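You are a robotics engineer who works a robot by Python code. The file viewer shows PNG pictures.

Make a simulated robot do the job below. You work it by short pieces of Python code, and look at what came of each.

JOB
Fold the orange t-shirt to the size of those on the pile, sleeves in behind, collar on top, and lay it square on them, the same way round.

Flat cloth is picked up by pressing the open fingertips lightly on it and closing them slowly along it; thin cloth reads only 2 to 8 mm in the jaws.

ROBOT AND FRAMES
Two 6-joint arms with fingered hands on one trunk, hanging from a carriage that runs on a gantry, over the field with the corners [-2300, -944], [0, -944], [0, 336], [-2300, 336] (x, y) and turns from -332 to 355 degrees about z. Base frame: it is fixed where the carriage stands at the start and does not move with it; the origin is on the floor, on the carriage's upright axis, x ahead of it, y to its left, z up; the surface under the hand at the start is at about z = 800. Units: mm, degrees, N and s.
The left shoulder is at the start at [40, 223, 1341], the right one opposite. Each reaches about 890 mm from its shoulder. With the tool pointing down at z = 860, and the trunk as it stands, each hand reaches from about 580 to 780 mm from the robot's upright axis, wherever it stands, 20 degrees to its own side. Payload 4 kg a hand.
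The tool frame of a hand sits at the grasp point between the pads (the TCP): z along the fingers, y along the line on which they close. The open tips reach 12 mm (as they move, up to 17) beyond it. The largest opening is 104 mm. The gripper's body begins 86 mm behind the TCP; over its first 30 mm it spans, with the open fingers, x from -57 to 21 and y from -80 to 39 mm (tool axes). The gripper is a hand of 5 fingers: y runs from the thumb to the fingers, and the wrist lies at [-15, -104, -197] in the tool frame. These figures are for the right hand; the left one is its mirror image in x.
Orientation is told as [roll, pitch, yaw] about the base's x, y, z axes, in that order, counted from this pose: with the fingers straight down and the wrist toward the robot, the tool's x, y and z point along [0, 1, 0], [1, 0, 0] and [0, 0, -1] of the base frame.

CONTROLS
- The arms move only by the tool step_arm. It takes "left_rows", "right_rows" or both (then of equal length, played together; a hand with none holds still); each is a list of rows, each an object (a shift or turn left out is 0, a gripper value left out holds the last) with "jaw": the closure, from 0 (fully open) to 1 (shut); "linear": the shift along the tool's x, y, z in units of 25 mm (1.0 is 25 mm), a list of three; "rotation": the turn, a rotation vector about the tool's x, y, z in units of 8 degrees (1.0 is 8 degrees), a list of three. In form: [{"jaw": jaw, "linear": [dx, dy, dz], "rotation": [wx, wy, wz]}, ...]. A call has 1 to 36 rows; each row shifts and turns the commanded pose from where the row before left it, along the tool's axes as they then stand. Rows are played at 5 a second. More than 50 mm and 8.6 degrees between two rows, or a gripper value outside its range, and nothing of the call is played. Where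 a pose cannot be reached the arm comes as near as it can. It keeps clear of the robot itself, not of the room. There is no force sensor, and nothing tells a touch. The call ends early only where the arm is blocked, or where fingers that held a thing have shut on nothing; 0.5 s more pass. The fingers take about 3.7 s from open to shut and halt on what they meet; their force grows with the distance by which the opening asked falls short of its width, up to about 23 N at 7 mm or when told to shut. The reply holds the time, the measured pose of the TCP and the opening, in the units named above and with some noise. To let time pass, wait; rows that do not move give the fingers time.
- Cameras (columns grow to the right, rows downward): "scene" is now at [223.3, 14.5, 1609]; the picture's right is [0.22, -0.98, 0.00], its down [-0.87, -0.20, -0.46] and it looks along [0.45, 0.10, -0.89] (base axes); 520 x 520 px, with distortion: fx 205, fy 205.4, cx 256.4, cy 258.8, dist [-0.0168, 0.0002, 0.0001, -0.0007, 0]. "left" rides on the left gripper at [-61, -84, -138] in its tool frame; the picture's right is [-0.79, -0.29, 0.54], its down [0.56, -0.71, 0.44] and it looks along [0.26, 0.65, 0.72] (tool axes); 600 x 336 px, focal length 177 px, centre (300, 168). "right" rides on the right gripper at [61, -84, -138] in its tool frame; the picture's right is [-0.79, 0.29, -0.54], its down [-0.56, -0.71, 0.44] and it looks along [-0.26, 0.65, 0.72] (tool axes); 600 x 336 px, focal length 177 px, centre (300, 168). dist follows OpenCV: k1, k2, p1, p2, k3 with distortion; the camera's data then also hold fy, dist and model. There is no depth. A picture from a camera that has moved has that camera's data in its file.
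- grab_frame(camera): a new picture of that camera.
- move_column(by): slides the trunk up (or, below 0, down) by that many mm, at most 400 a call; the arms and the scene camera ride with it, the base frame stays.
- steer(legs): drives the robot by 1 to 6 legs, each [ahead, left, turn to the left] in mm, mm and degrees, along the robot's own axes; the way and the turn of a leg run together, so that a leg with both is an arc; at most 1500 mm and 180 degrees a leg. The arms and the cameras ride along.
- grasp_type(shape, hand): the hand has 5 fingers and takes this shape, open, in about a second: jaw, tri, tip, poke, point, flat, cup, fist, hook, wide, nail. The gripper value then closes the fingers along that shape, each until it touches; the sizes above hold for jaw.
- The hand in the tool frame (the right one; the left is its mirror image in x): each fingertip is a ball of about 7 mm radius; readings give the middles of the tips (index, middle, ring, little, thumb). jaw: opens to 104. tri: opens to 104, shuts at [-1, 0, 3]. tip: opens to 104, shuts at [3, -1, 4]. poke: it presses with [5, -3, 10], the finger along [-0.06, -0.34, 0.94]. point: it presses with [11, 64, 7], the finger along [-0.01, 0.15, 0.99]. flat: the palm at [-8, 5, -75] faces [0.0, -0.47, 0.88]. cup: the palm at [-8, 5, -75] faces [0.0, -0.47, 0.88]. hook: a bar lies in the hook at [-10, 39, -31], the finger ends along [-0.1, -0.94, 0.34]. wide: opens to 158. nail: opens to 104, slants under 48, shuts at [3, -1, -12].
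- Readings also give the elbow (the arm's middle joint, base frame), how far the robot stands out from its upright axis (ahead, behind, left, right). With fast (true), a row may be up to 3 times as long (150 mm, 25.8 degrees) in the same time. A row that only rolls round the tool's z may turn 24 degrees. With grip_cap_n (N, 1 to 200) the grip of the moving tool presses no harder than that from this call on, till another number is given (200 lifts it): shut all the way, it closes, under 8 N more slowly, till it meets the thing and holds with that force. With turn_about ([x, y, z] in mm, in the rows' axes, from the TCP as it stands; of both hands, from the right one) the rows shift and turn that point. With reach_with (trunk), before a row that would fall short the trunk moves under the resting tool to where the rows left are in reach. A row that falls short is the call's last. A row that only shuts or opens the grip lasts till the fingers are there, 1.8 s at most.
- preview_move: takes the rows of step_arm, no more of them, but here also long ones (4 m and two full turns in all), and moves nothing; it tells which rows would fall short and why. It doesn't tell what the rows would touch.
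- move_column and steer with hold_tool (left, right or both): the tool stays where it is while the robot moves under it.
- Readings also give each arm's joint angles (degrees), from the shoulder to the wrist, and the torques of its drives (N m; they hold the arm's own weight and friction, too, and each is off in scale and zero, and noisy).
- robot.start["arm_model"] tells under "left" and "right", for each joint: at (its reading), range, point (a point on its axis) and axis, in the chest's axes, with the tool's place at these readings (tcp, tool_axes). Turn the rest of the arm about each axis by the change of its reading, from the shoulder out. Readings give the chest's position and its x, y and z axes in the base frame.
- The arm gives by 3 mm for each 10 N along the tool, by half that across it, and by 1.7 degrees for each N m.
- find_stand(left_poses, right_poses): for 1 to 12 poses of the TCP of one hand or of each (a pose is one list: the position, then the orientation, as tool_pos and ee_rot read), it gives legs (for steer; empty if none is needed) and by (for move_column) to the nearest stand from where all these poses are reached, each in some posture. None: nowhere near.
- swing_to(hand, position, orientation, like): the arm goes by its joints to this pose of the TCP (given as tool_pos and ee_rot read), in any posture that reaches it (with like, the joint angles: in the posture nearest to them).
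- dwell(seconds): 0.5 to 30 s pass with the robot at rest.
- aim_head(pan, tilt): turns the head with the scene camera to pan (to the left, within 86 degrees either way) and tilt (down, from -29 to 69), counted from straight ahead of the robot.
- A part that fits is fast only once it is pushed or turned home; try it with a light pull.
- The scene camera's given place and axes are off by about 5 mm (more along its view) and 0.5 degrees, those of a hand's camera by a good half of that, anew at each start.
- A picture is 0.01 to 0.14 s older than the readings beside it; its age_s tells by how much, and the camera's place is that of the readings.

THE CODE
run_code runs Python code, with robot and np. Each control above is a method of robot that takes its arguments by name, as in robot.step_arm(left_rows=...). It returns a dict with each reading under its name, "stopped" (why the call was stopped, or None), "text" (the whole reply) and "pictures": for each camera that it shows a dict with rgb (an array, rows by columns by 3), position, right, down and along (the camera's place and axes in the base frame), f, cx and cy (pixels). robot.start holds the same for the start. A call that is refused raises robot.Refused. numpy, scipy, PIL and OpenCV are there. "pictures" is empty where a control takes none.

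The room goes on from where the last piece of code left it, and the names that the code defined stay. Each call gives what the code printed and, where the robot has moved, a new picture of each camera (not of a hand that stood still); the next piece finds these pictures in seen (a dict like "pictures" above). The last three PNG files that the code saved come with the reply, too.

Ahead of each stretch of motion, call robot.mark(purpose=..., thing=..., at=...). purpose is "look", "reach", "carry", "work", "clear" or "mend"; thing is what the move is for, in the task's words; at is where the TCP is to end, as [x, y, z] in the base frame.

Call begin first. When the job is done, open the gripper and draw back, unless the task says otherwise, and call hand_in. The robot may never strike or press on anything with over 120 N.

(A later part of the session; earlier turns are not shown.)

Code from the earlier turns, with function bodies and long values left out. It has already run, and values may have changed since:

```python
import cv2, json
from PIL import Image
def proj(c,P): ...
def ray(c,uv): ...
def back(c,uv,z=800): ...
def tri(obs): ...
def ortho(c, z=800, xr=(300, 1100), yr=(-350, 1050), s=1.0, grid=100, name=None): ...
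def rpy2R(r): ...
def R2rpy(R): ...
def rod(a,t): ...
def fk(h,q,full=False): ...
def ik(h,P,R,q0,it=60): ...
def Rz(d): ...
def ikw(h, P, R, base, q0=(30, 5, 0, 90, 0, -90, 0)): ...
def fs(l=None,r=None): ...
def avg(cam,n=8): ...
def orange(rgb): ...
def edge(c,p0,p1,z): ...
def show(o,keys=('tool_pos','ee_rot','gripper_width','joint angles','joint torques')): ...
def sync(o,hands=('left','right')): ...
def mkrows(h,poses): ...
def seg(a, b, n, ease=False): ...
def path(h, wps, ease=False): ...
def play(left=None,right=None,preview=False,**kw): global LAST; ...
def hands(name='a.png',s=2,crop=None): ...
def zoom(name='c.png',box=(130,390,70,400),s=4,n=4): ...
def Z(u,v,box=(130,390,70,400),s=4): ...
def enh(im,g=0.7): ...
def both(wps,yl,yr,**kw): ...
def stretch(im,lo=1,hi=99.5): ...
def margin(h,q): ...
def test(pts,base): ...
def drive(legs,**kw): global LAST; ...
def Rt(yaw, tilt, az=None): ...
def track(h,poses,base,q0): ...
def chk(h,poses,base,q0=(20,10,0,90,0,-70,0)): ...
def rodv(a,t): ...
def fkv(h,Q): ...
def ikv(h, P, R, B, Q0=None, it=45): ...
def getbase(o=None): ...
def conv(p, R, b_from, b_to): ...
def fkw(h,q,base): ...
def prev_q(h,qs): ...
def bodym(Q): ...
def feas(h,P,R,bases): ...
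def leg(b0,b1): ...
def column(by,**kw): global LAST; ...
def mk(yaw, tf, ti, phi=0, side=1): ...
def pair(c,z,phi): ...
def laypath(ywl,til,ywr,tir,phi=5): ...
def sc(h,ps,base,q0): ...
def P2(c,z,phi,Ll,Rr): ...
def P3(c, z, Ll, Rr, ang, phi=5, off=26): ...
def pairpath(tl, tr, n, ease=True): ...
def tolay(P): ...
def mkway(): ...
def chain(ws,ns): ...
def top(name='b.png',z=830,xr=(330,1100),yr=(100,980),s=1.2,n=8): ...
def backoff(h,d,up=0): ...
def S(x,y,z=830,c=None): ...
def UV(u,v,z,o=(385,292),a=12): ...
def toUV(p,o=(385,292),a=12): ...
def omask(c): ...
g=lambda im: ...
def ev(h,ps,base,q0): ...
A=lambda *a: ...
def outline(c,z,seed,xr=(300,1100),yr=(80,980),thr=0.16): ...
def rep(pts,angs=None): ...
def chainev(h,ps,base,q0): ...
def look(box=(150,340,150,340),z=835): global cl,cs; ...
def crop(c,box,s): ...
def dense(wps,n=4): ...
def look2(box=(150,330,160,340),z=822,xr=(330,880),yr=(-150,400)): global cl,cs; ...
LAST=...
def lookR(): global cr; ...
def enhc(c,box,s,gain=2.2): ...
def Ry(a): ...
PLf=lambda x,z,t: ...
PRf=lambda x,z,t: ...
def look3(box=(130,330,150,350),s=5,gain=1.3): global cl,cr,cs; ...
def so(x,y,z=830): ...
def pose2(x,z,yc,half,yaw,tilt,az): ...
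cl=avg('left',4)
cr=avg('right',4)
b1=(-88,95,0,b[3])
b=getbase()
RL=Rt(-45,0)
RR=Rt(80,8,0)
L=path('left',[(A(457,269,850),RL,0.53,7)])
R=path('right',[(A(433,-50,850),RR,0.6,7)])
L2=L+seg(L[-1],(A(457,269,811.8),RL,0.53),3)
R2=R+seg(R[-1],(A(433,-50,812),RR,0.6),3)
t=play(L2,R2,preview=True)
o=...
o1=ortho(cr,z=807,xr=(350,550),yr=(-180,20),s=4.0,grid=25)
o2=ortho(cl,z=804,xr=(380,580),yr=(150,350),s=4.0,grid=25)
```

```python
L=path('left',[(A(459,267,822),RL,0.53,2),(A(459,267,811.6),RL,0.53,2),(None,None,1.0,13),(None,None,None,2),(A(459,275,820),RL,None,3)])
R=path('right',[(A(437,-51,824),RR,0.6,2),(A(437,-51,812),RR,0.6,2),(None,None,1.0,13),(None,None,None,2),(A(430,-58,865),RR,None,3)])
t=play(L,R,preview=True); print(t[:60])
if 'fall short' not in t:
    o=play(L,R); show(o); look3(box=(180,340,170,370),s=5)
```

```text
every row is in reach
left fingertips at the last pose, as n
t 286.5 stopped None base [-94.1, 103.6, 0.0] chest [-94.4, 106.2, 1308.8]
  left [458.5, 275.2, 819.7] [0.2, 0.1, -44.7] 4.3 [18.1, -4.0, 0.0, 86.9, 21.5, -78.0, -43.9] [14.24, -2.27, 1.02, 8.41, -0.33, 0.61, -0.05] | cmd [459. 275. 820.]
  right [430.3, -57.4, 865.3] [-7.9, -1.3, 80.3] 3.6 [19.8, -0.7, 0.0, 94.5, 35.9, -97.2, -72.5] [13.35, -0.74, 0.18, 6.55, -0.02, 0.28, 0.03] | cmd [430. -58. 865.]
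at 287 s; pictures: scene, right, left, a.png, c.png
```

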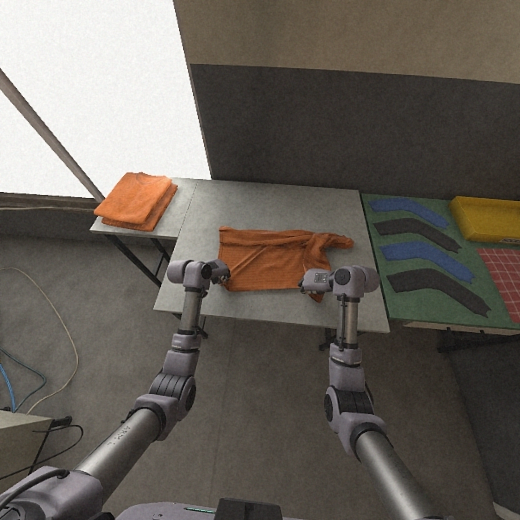

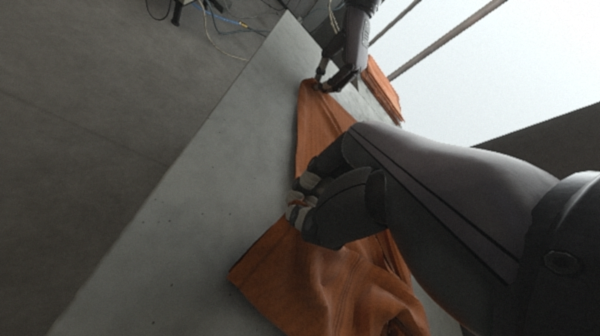

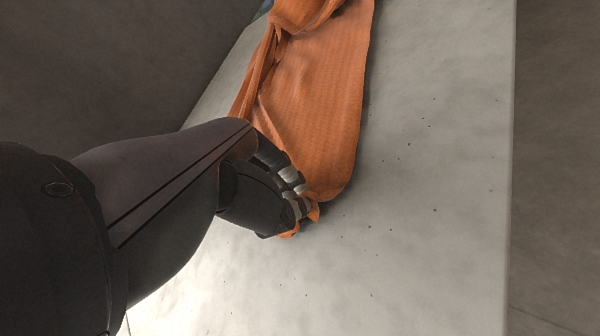

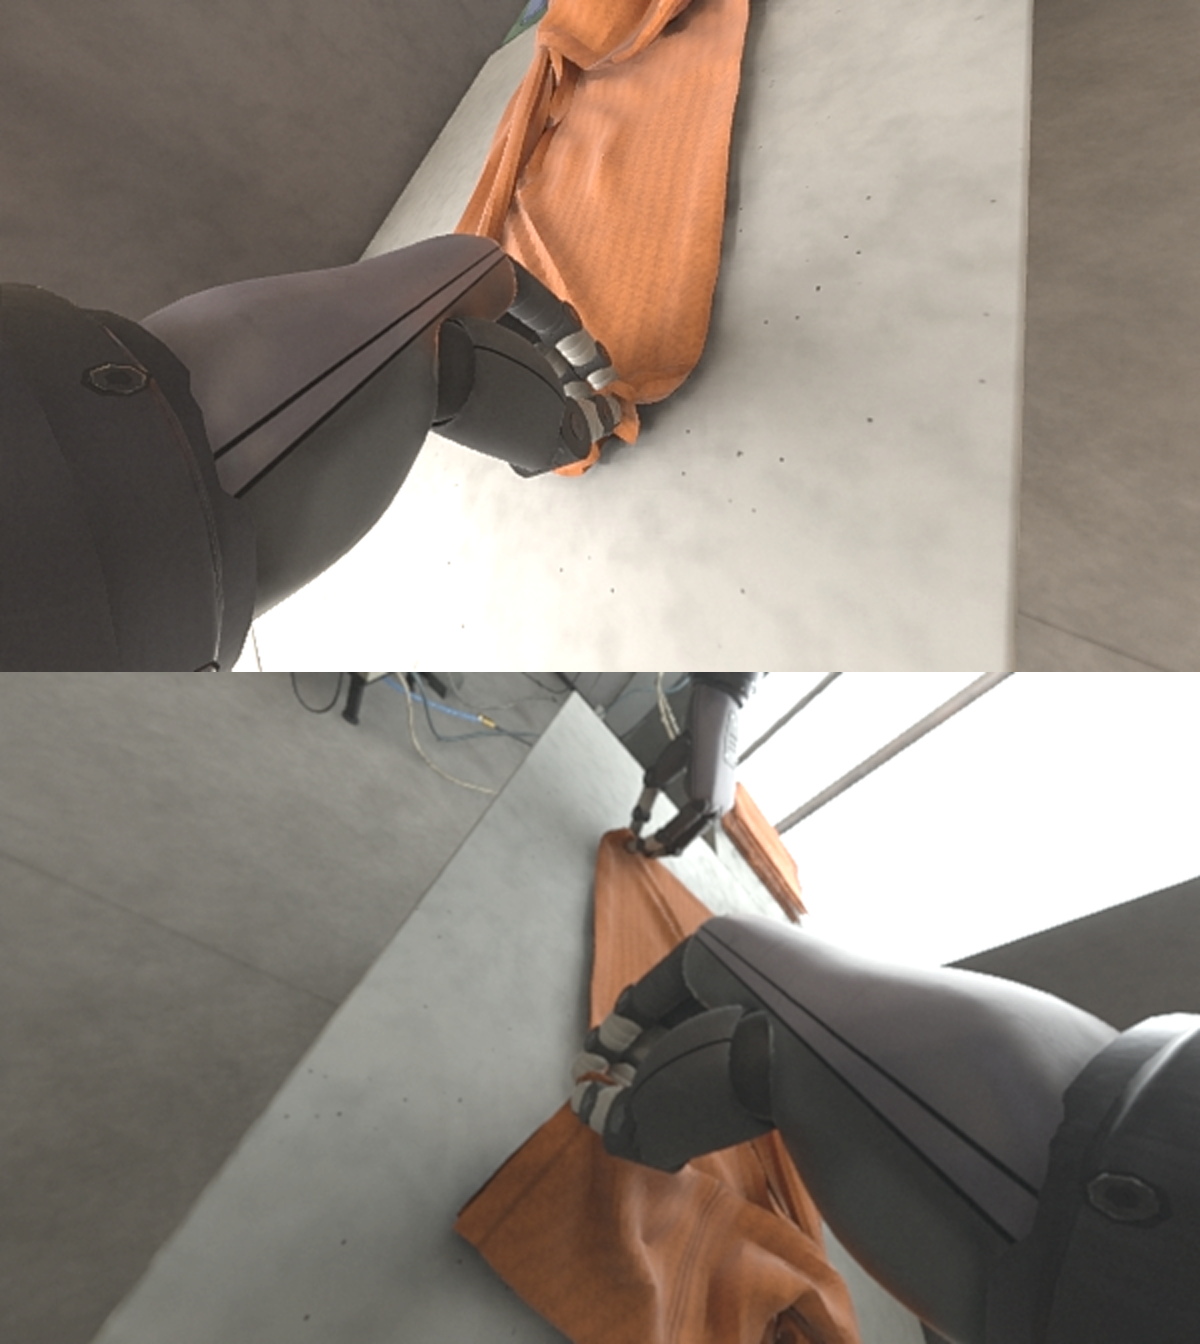

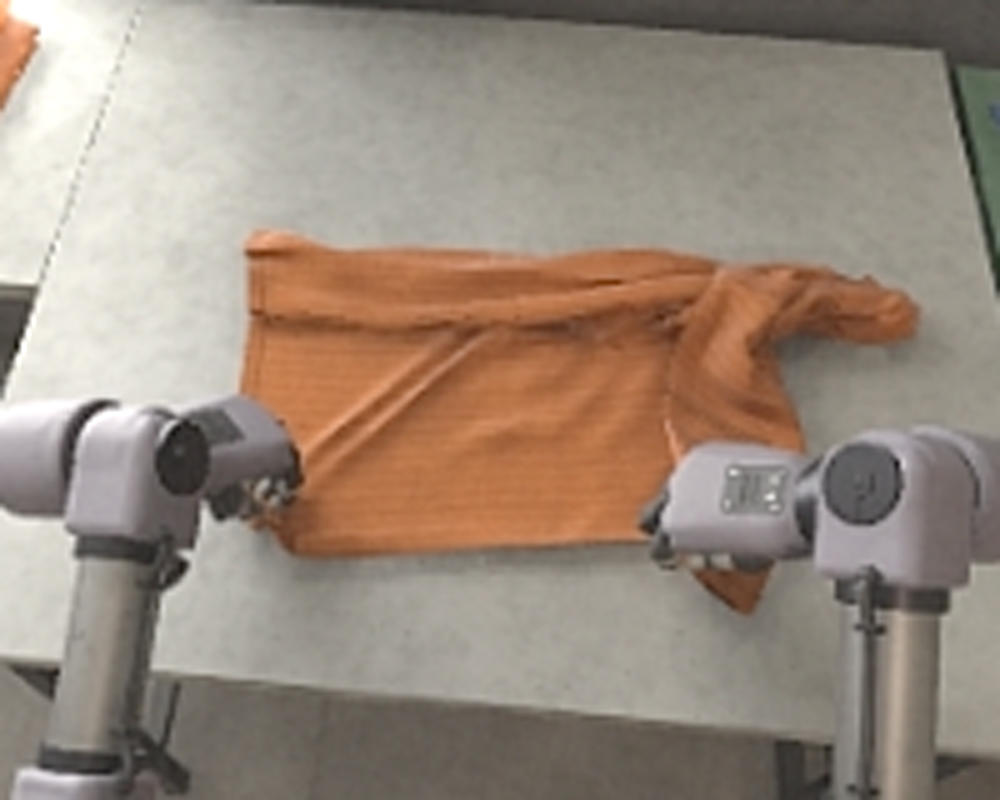

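```python
robot.mark(purpose='mend',thing='orange t-shirt',at=[352,-190,830])
L=path('left',[(A(459,300,820),RL,None,4),(A(459,325,820),RL,None,4),(A(459,338,820),RL,None,4)])
R=path('right',[(A(415,-85,925),Rt(70,4,0),None,4),(A(380,-150,905),Rt(60,0),None,4),(A(350,-192,840),Rt(55,0),None,4)])
t=play(L,R,preview=True); print(t[:60])
if 'fall short' not in t:
    o=play(L,R); show(o); look3(box=(180,340,170,370),s=5)
```

```text
every row is in reach
left fingertips at the last pose, as n
t 289.5 stopped None base [-94.1, 103.6, 0.0] chest [-94.3, 106.3, 1308.8]
  left [458.6, 338.1, 820.1] [0.2, 0.1, -44.8] 4.3 [18.2, 5.2, 0.0, 86.7, 30.8, -78.2, -44.4] [14.93, 2.14, 0.66, 7.67, -0.47, 0.77, -0.16] | cmd [459. 338. 820.]
  right [350.6, -190.6, 840.4] [0.3, -0.2, 55.1] 3.6 [1.8, 24.3, 0.0, 107.5, 52.5, -81.8, -45.2] [8.44, 7.66, 0.18, 6.36, -0.64, 0.24, 0.05] | cmd [ 350. -192.  840.]
at 290 s; pictures: scene, right, left, a.png, c.png
```

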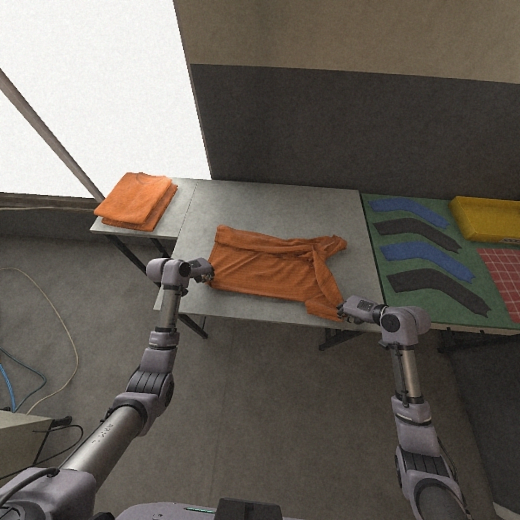

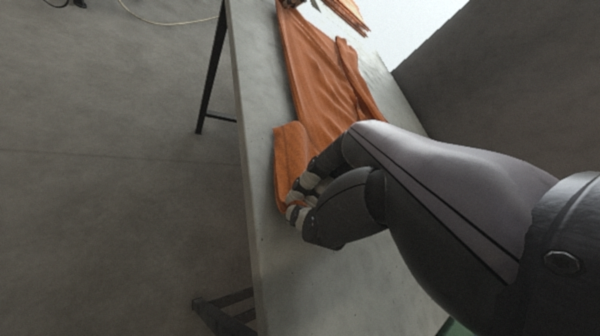

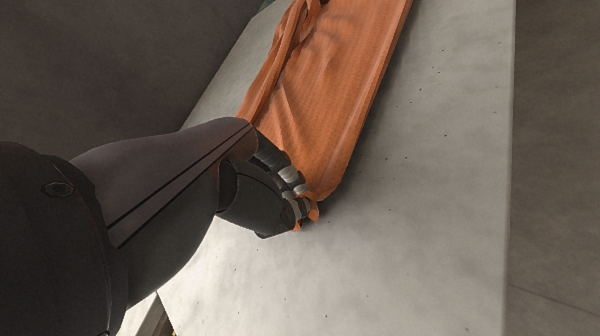

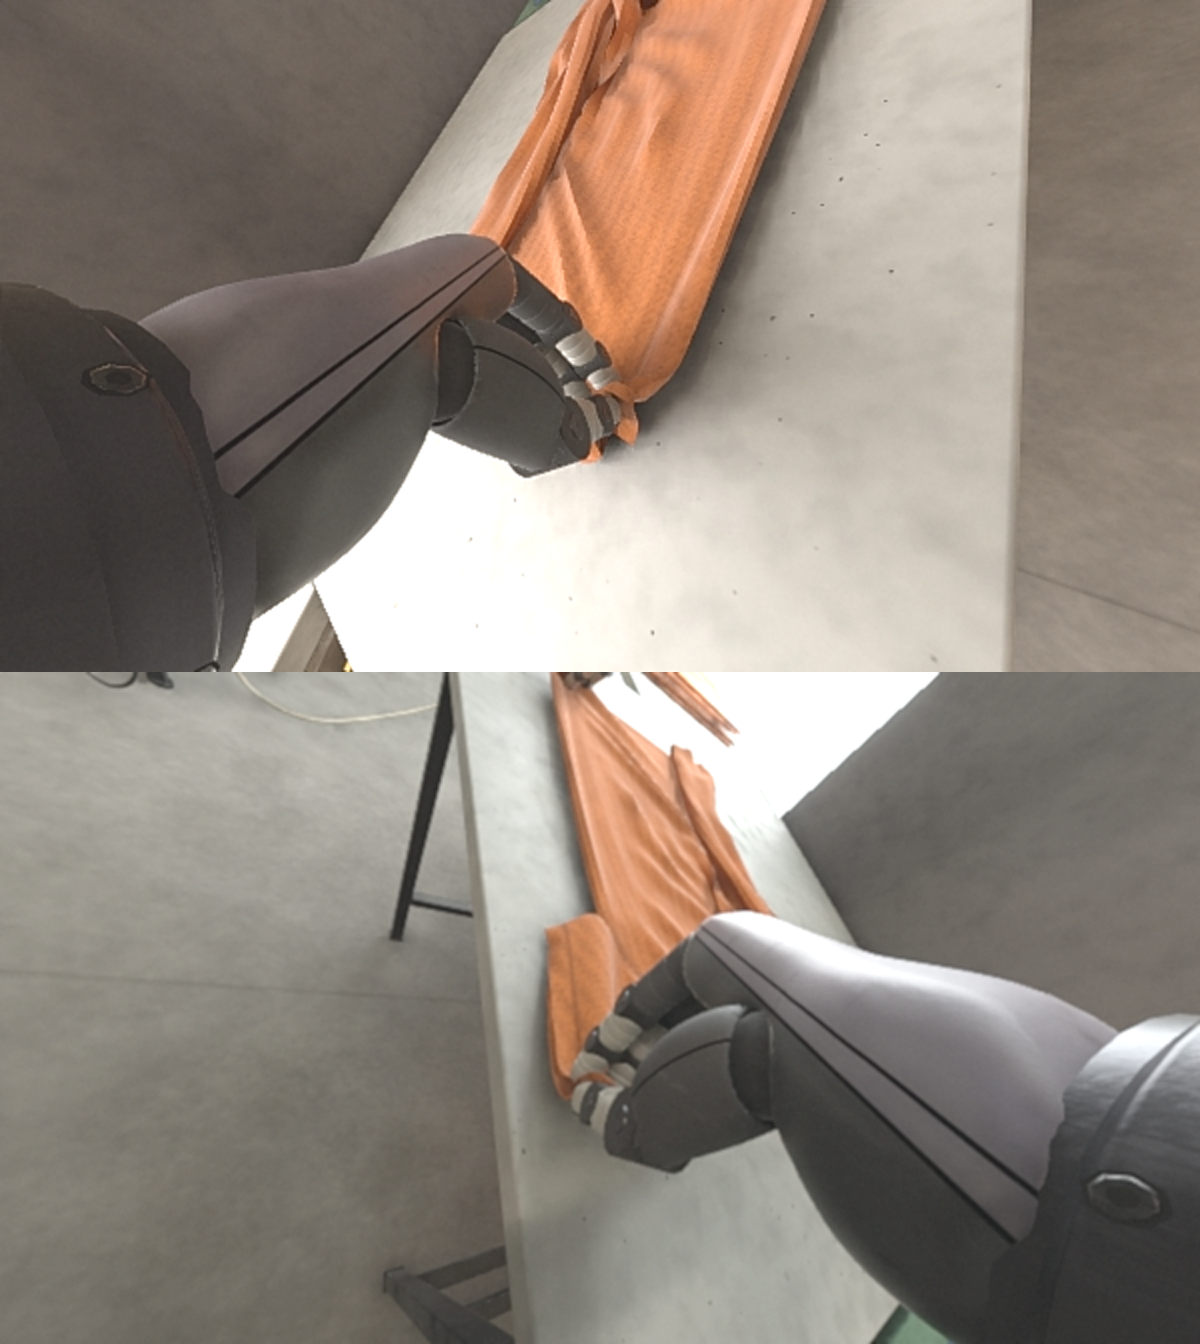

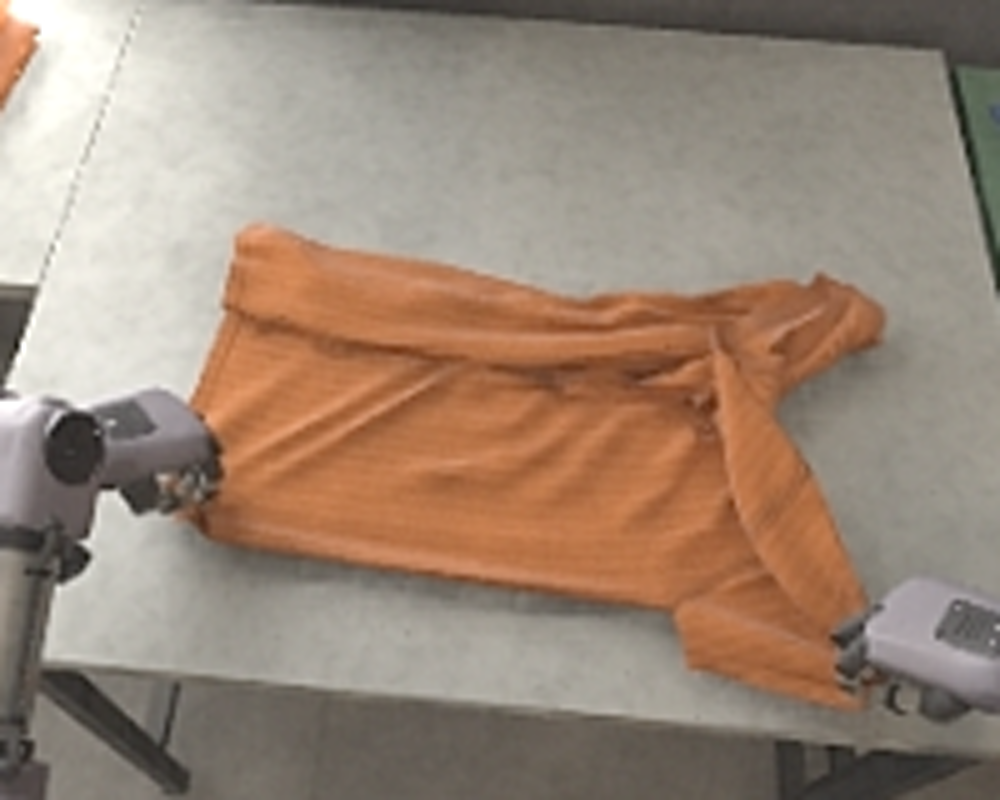

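```python
cs=avg('scene',16)
ortho(cs,z=808,xr=(300,820),yr=(-330,420),s=1.9,grid=50,name='b.png')
Image.fromarray(enhc(cs,(228,328,275,365),10,1.3)).save('c.png')
show(LAST)
```

```text
t 289.5 stopped None base [-94.1, 103.6, 0.0] chest [-94.3, 106.3, 1308.8]
  left [458.6, 338.1, 820.1] [0.2, 0.1, -44.8] 4.3 [18.2, 5.2, 0.0, 86.7, 30.8, -78.2, -44.4] [14.93, 2.14, 0.66, 7.67, -0.47, 0.77, -0.16] | cmd [459. 338. 820.]
  right [350.6, -190.6, 840.4] [0.3, -0.2, 55.1] 3.6 [1.8, 24.3, 0.0, 107.5, 52.5, -81.8, -45.2] [8.44, 7.66, 0.18, 6.36, -0.64, 0.24, 0.05] | cmd [ 350. -192.  840.]
at 290 s; pictures: b.png, c.png
```

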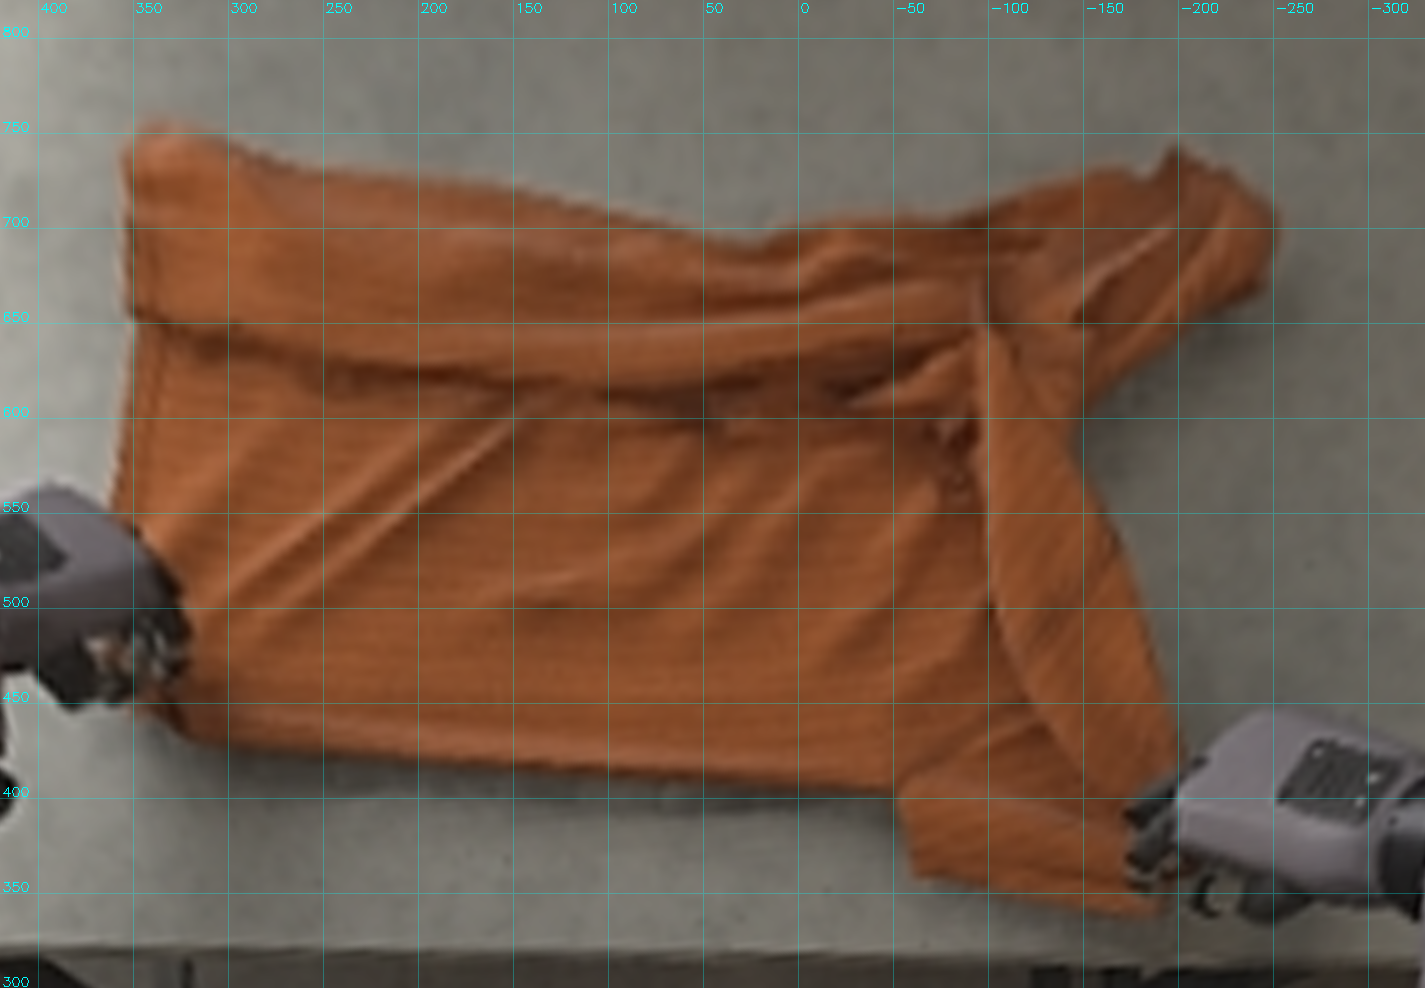

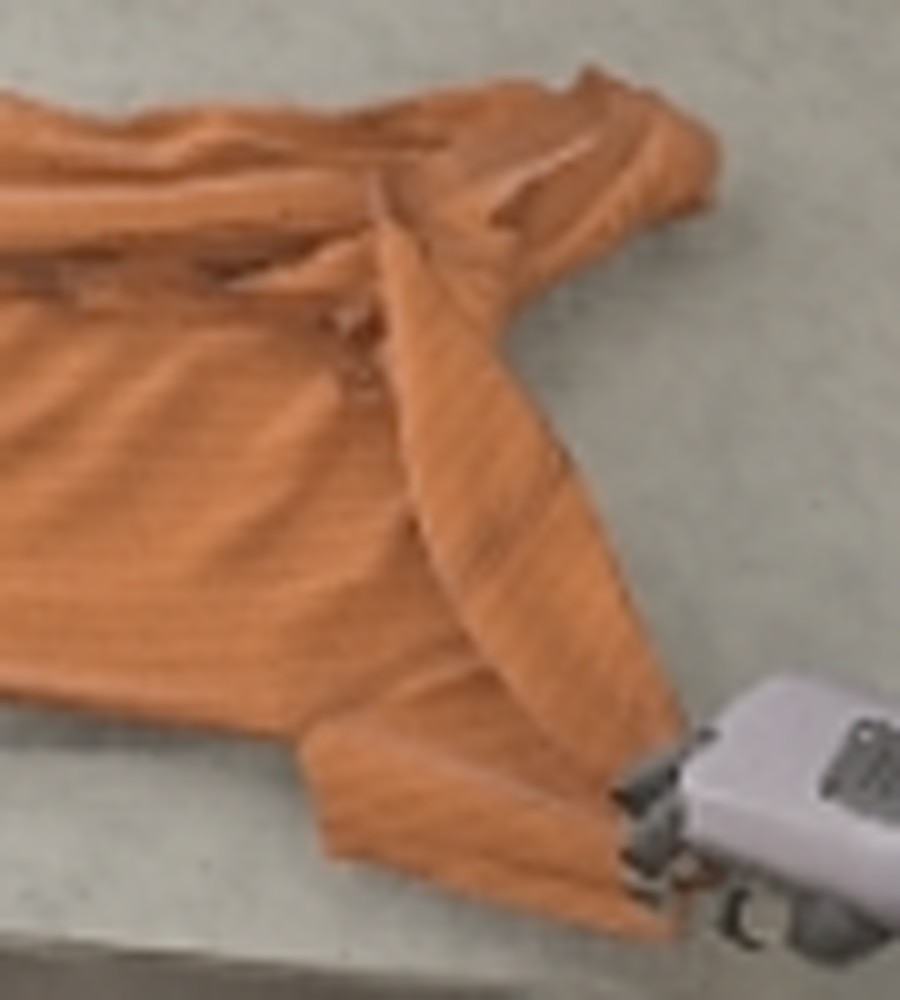

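```python
print([k for k in LAST.keys()])
print(LAST['text'][:1500])
qL=LAST['left_joint angles'];qR=LAST['right_joint angles']
for dz in (-100,0,100,200):
    for r in (600,750,850,890,910):
        out=[]
        for tilt,yaw in ((45,45),(60,45),(75,45),(75,20),(85,20),(85,45)):
            m=ev('right',[(A(r,-245,1400+dz),Rt(yaw,tilt,0))],(0,0,0,1400),qR)[0][0]
            out.append(round(float(m)))
        print(dz,r,out)
```

```text
['stopped', 'text', 'clock', 'left_tool_pos', 'left_ee_rot', 'left_gripper_width', 'left_shape', 'left_fingertips', 'left_joint angles', 'left_joint torques', 'left_elbow', 'right_tool_pos', 'right_ee_rot', 'right_gripper_width', 'right_shape', 'right_fingertips', 'right_joint angles', 'right_joint torques', 'right_elbow', "left joints allow a turn about the tool's z of", "right joints allow a turn about the tool's z of", 'trunk travel left (down, up)', 'robot x, y, heading', 'stands out', 'chest position', 'chest axes', 'head pan, tilt', 'pictures']
clock: 289.5
left_tool_pos: [458.6, 338.1, 820.1]
left_ee_rot: [0.2, 0.1, -44.8]
left_gripper_width: 4.3
left_shape: jaw
left_fingertips: [[-6.1, 11.7, 4.3], [9.6, 9.6, 3.8], [25.2, 3.7, 1.6], [43.8, 5.3, -12.7], [-0.1, -1.6, 0.4]]
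left_joint angles: [18.2, 5.2, 0.0, 86.7, 30.8, -78.2, -44.4]
left_joint torques: [14.93, 2.14, 0.66, 7.67, -0.47, 0.77, -0.16]
left_elbow: [82.0, 361.0, 993.0]
right_tool_pos: [350.6, -190.6, 840.4]
right_ee_rot: [0.3, -0.2, 55.1]
right_gripper_width: 3.6
right_shape: jaw
right_fingertips: [[6.2, 8.1, 4.5], [-10.5, 7.9, 3.9], [-26.6, 3.5, 0.3], [-43.6, 2.9, -12.3], [-0.1, -4.5, 0.6]]
right_joint angles: [1.8, 24.3, 0.0, 107.5, 52.5, -81.8, -45.2]
right_joint torques: [8.44, 7.66, 0.18, 6.36, -0.64, 0.24, 0.05]
right_elbow: [-14.0, -258.0, 996.0]
left joints allow a turn about the tool's z of: [80.0, -60.0]
right joints allow a turn about the tool's z of: [110.0, -50.0]
trunk travel left (down, up): [-482.0, 318.0]
robot x, y, heading: [-94.1, 103.6, 0.0]
stands out: [610.0, 90.0, 360.0, 440.0]
chest position: [-94.3, 106.3, 1308.8]
chest axes: [[1.0, 0.0003, 0.0002], [-0.0003, 1.0, 0.0], [-0.0002, 0.0, 1.0]]
head pan, tilt: [5.0, 60.0]
-100 600 [18, 15, 16, 15, 17, 18]
-100 750 [29, 28, 27, 19, 24, 29]
-100 850 [29, 30, 32, 27, 27, 34]
-100 890 [-10, 30, 33, 32, -11, -9]
-100 910 [-29, -10, -20, -16, -31, -32]
0 600 [20, 15, 14, 14, 16, 14]
0 750 [30, 31, 30, 21, 22, 30]
0 850 [28, 29, 31, 26, 30, 33]
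0 890 [-16, 29, 31, 27, 33, 33]
0 910 [-38, -14, -4, 29, -14, -15]
100 600 [12, 20, 16, 15, 16, 15]
100 750 [30, 31, 32, 25, 24, 32]
100 850 [15, 29, 30, 25, 27, 31]
100 890 [-38, -7, 30, 26, 29, 32]
100 910 [-56, -27, -12, 27, -4, -13]
200 600 [7, 20, 24, 22, 20, 21]
200 750 [29, 30, 31, 25, 25, 31]
200 850 [-36, 22, 29, 25, 26, 30]
200 890 [-70, -34, -12, 25, 28, -8]
200 910 [-79, -49, -30, -16, -23, -32]
at 290 s; pictures: none, as the robot has not moved
```

```python
robot.mark(purpose='mend',thing='orange t-shirt',at=[620,-150,1585])
o=column(130); b=getbase(); print(b)
ws=[((A(520,345,1120),Rt(-45,25,0)),(A(480,-165,1130),Rt(50,25,0))),
    ((A(590,348,1350),Rt(-40,55,0)),(A(580,-155,1360),Rt(40,55,0))),
    ((A(620,350,1560),Rt(-35,72,0)),(A(620,-150,1585),Rt(35,72,0)))]
L,R=chain(ws,[7,7,7])
t=play(L,R,preview=True); print(t[:300])
if 'fall short' not in t:
    o=play(L,R); show(o); robot.dwell(seconds=1.0)
    look3(box=(60,360,130,420),s=3)
```

```text
(-94.5, 106.3, 0.017188733338262707, 1438.3)
every row is in reach
left fingertips at the last pose, as now bent (base frame): [[626.0, 340.0, 1565.0], [628.0, 354.0, 1572.0], [627.0, 370.0, 1578.0], [618.0, 384.0, 1592.0], [620.0, 352.0, 1559.0]]
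right fingertips at the last pose, as now bent (base frame): [[623.0, -139.0, 1588.0], [626.0, -1
t 296.5 stopped None base [-94.1, 103.6, 0.0] chest [-94.7, 106.2, 1438.2]
  left [620.1, 350.7, 1560.2] [60.3, -51.2, -66.5] 4.0 [57.0, 7.1, 0.0, 102.4, 30.5, -57.5, -40.9] [19.72, 0.23, 0.7, 5.27, -0.3, 1.7, -0.12] | cmd [ 620.  350. 1560.]
  right [618.4, -147.9, 1586.1] [-60.8, -50.9, 66.4] 2.0 [60.5, 8.4, 0.0, 101.0, 30.9, -59.3, -40.2] [18.92, 1.71, 0.2, 4.42, -0.42, 1.31, 0.08] | cmd [ 620. -150. 1585.]
at 298 s; pictures: scene, right, left, a.png, c.png
```

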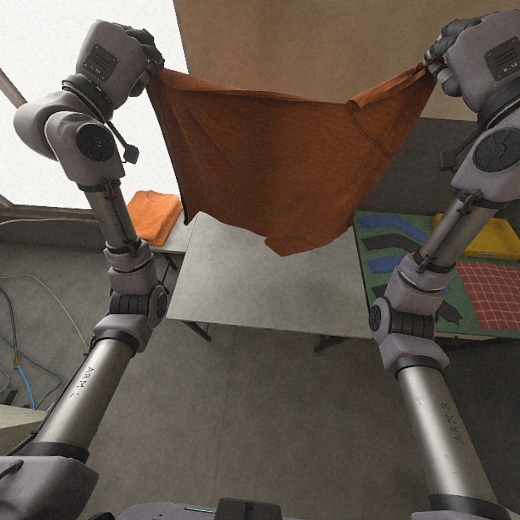

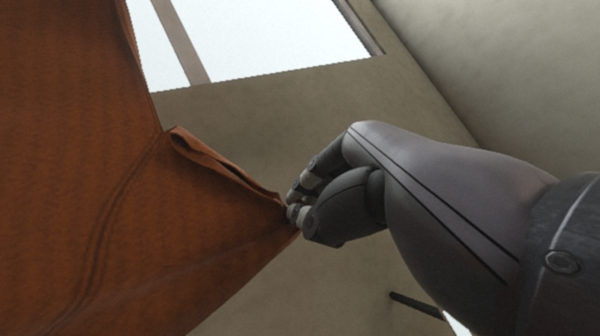

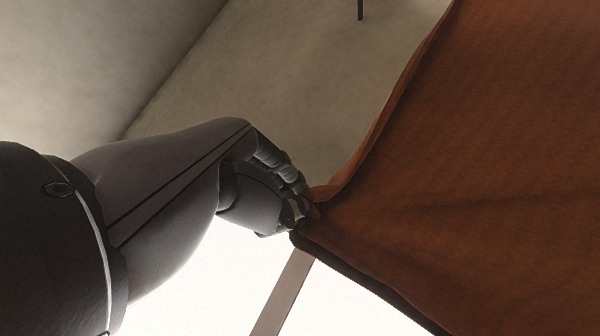

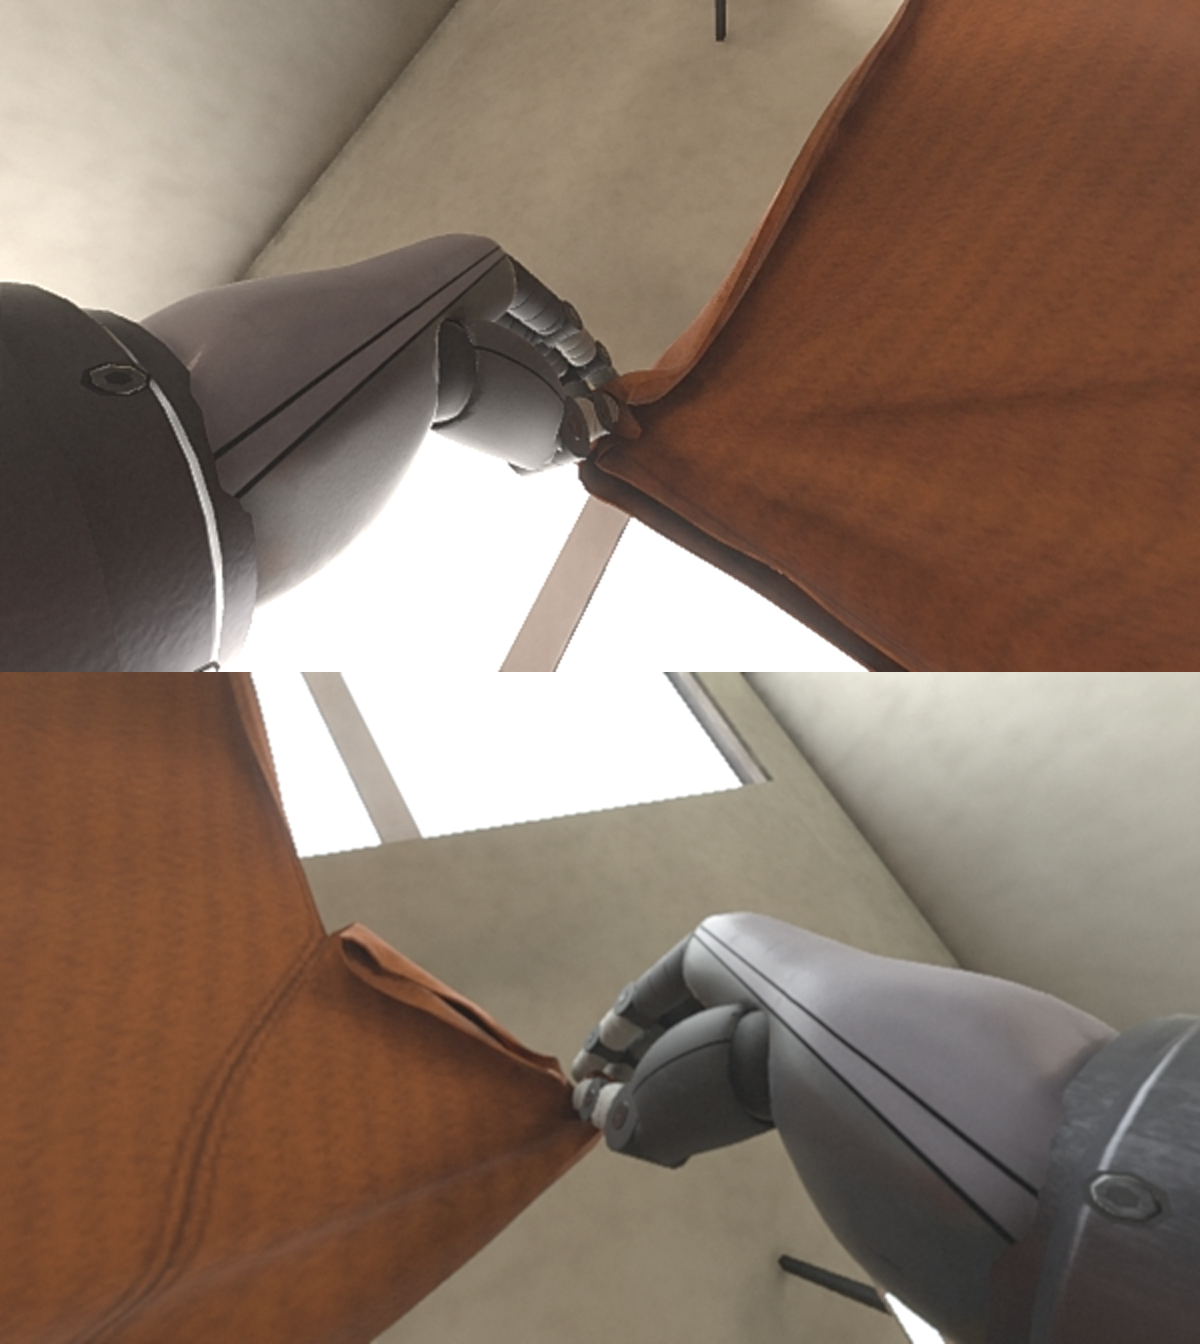

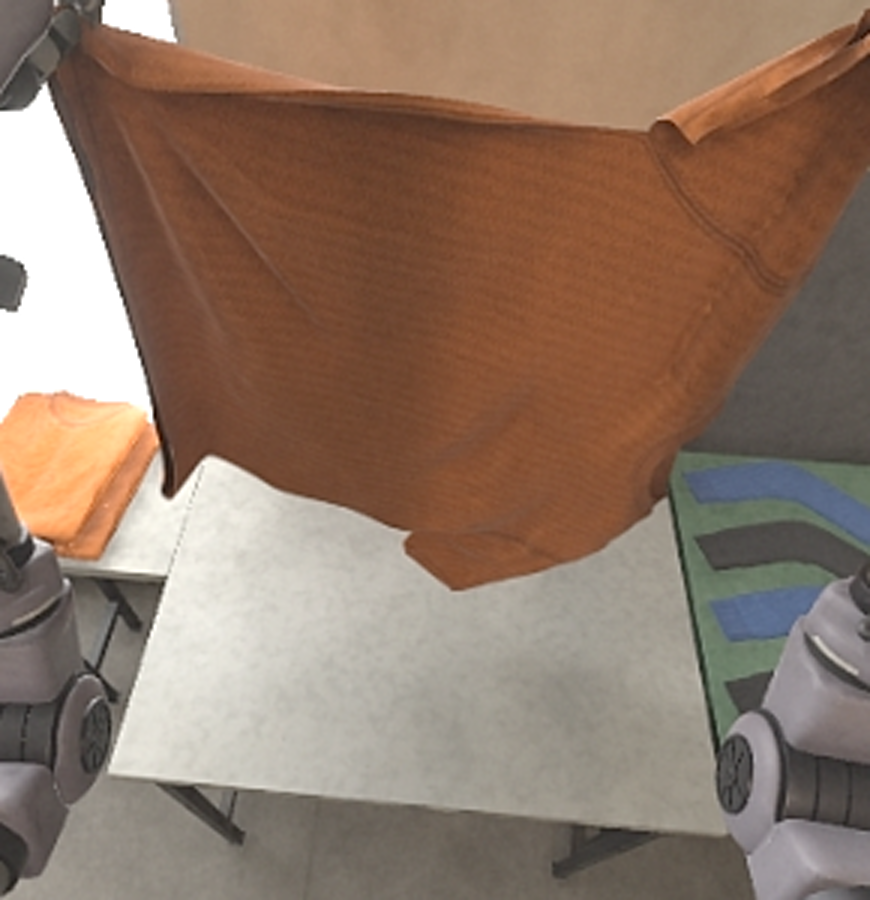

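```python
def vortho(c,x,yr,zr,s=1.2,name='b.png',gain=1.5):
    zs=np.arange(zr[1],zr[0],-1/s); ys=np.arange(yr[1],yr[0],-1/s)
    Z,Y=np.meshgrid(zs,ys,indexing='ij')
    uv=proj(c,np.stack([np.full_like(Z,x),Y,Z],-1)).astype(np.float32)
    out=cv2.remap(c['rgb'],uv[...,0],uv[...,1],cv2.INTER_CUBIC)
    out=np.ascontiguousarray(np.clip(out.astype(float)*gain,0,255).astype(np.uint8)); ov=out.copy()
    for z in range(int(np.ceil(zr[0]/50)*50),zr[1]+1,50):
        r=int((zr[1]-z)*s); cv2.line(ov,(0,r),(out.shape[1],r),(0,255,255),1)
        for im in (out,ov): cv2.putText(im,str(z),(2,r-2),0,0.45,(0,255,255),1)
    for y in range(int(np.ceil(yr[0]/50)*50),yr[1]+1,50):
        q=int((yr[1]-y)*s); cv2.line(ov,(q,0),(q,out.shape[0]),(0,255,255),1)
        for im in (out,ov): cv2.putText(im,str(y),(q+2,12),0,0.45,(0,255,255),1)
    out=cv2.addWeighted(out,0.8,ov,0.2,0); Image.fromarray(out).save(name)
cs=avg('scene',16); print(cs['position'])
vortho(cs,622,(-350,620),(760,1640),1.3)
Image.fromarray(enhc(cs,(100,270,250,440),6,1.8)).save('c.png')
```

```text
[ 133.7  112.3 1709.8]
at 300 s; pictures: b.png, c.png
```

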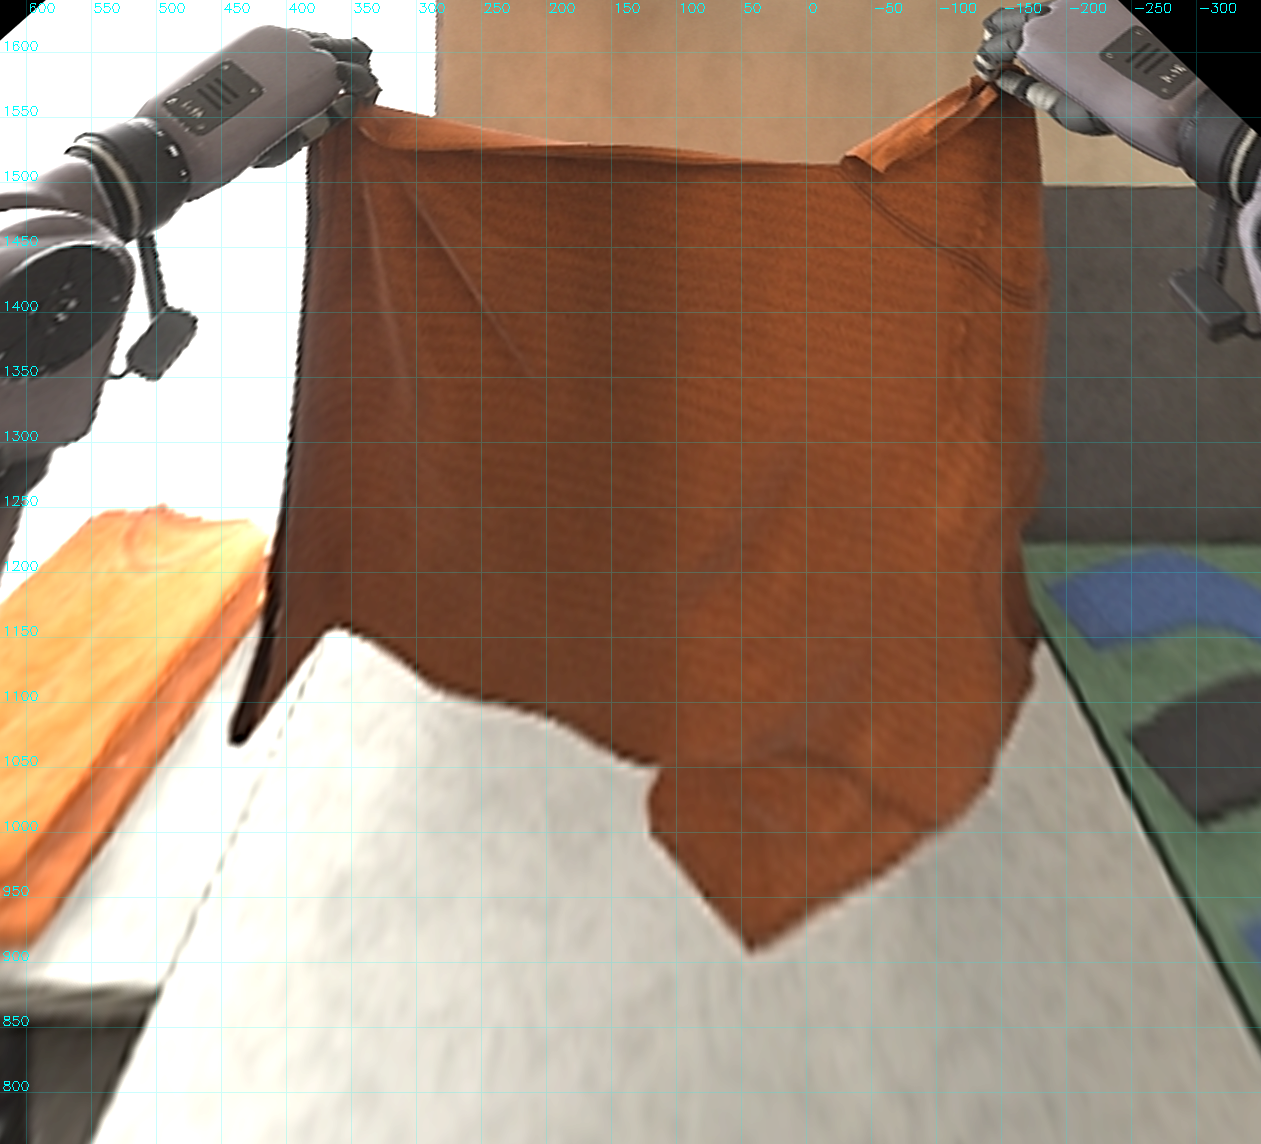

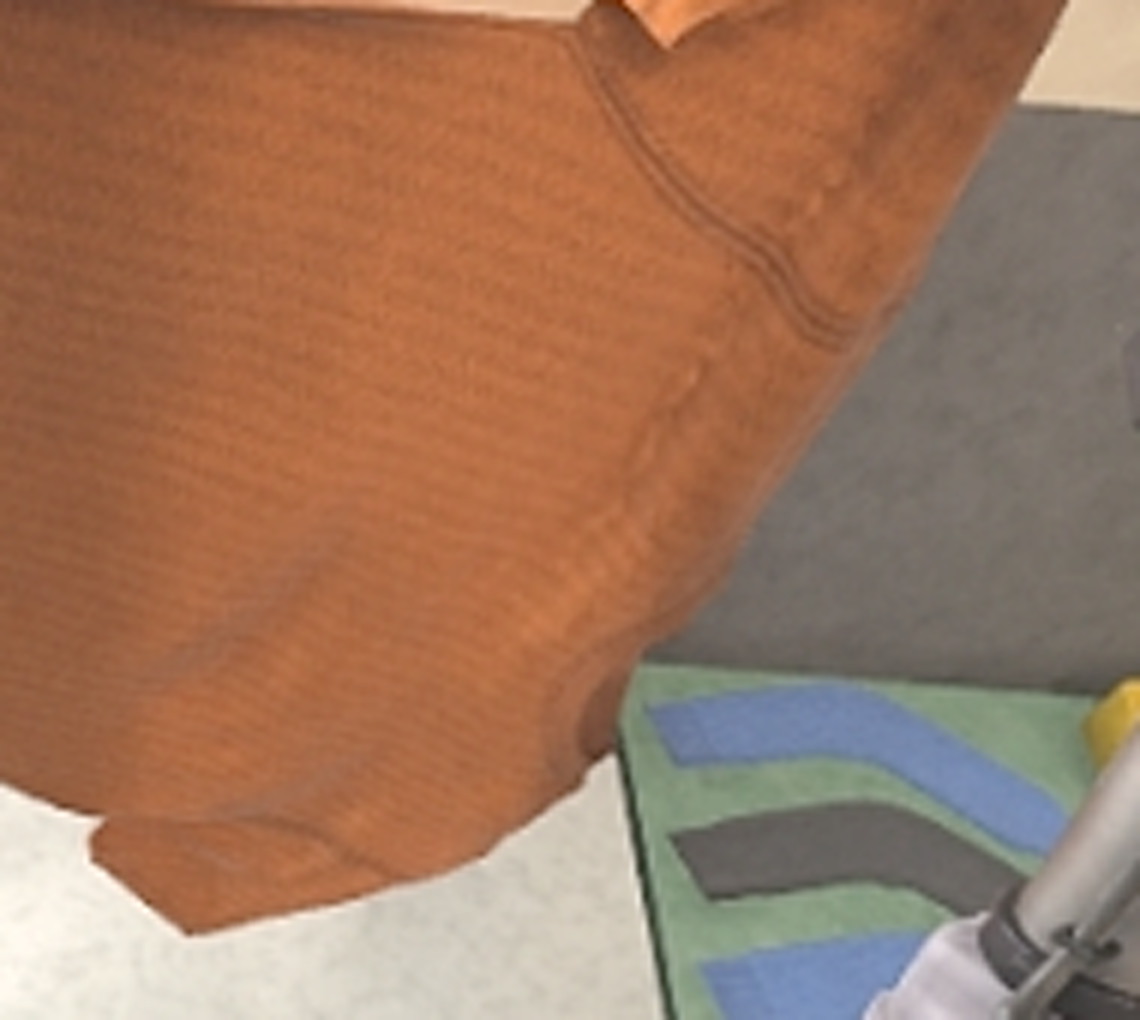

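```python
qL=LAST['left_joint angles'];qR=LAST['right_joint angles']
def dr(x,zr,tl,tr,yl=35,yr=35,dz=140): return ((A(x,340,zr-dz),Rt(-yl,tl,0)),(A(x,-143,zr),Rt(yr,tr,0)))
W=[((A(712,350,1560),Rt(-35,72,0)),(A(712,-150,1585),Rt(35,72,0))),dr(880,1580,70,76),dr(766,1415,50,60,dz=145),dr(620,1265,30,40,40,40,dz=148),dr(480,1122,10,20,45,45,dz=150)]
for base in ((-2,104,0,1438),):
    for i,h in enumerate(('left','right')):
        m,Q,E=chainev(h,dense([w[i] for w in W],4),base,(qL,qR)[i]); print(h,m.round(0))
# end of the lay and the near fold
W2=[dr(480,1122,10,20,45,45,dz=150),dr(385,1028,0,5,45,45,dz=150),((A(450,340,870),Rt(-45,0)),(A(520,-143,990),Rt(45,15,0))),((A(480,340,825),Rt(-45,0)),(A(620,-143,835),Rt(45,25,0)))]
for base in ((-2,104,0,1438),(-100,104,0,1438),(-100,104,0,1330),(-140,104,0,1330),(-100,104,0,1280)):
    for i,h in enumerate(('left','right')):
        m,Q,E=chainev(h,dense([w[i] for w in W2],3),base,(qL,qR)[i]); print(base,h,m.round(0))
```

```text
left [29. 28. 28. 28. 27. 26. 25. 23. 22. 20. 19. 19. 19. 19. 20. 20.]
right [30. 29. 28. 29. 28. 28. 29. 28. 27. 26. 26. 25. 21. 17. 15. 13.]
(-2, 104, 0, 1438) left [20. 20. 19. 19. 18. 18. 17. 17. 17.]
(-2, 104, 0, 1438) right [12. 11. 12. 20. 24. 22. 20. 19. 20.]
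(-100, 104, 0, 1438) left [17. 17. 17. 17. 17. 17. 17. 18. 19.]
(-100, 104, 0, 1438) right [ 23.  23.  23.  21.  20.  20.  20.  24. -42.]
(-100, 104, 0, 1330) left [19. 19. 19. 19. 18. 18. 18. 18. 18.]
(-100, 104, 0, 1330) right [18. 16. 15. 20. 23. 22. 22. 22. 25.]
(-140, 104, 0, 1330) left [20. 19. 18. 18. 18. 19. 19. 20. 20.]
(-140, 104, 0, 1330) right [ 19.  17.  15.  21.  23.  24.  24.  25. -17.]
(-100, 104, 0, 1280) left [21. 20. 21. 20. 19. 19. 19. 19. 19.]
(-100, 104, 0, 1280) right [11.  9.  8. 13. 20. 25. 23. 23. 24.]
at 300 s; pictures: none, as the robot has not moved
```

```python
robot.mark(purpose='mend',thing='orange t-shirt',at=[480,-143,1122])
b=getbase(); o=drive([leg(b,(-3,104,0))]); show(o)
L,R=chain([W[1],W[1]],[9,4])
L0,R0_=L,R
t=play(L,R,preview=True); print(t[:100])
if 'fall short' not in t:
    o=play(L,R); show(o)
    cs=avg('scene',4); vortho(cs,885,(-420,620),(760,1640),1.2); print(o['clock'])
```

```text
t 301.8 stopped None base [-4.5, 101.7, -0.2] chest [-5.9, 103.5, 1438.3]
  left [709.1, 346.6, 1560.3] [60.4, -51.2, -66.7] 2.6 [56.9, 7.1, 0.0, 102.5, 30.5, -57.4, -41.0] [20.04, 0.7, 0.54, 5.2, -0.14, 1.63, -0.04] | cmd [ 709.1  346.6 1560.3]
  right [706.3, -152.2, 1586.6] [-61.0, -51.1, 66.5] 2.0 [60.4, 8.4, 0.0, 101.1, 30.9, -59.1, -40.1] [18.99, 1.56, 0.26, 3.95, -0.33, 1.28, 0.03] | cmd [ 706.3 -152.2 1586.6]
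every row is in reach
left fingertips at the last pose, as now bent (base frame): [[887.0, 329.0, 14
t 304.5 stopped None base [-4.0, 101.7, -0.2] chest [-5.6, 103.5, 1438.3]
  left [880.6, 339.9, 1440.2] [57.8, -50.7, -63.9] 2.6 [68.9, 4.8, 0.0, 52.2, 55.1, -29.6, -77.4] [23.62, -0.15, 0.55, 8.86, 0.0, 1.19, -0.03] | cmd [ 880.  340. 1440.]
  right [880.3, -143.5, 1579.5] [-66.1, -52.6, 70.8] 2.0 [84.5, 5.6, 0.0, 42.1, 57.1, -30.9, -79.6] [23.32, 0.4, 0.19, 7.52, -0.06, 0.96, 0.07] | cmd [ 880. -143. 1580.]
304.5
at 305 s; pictures: scene, right, left, b.png
```

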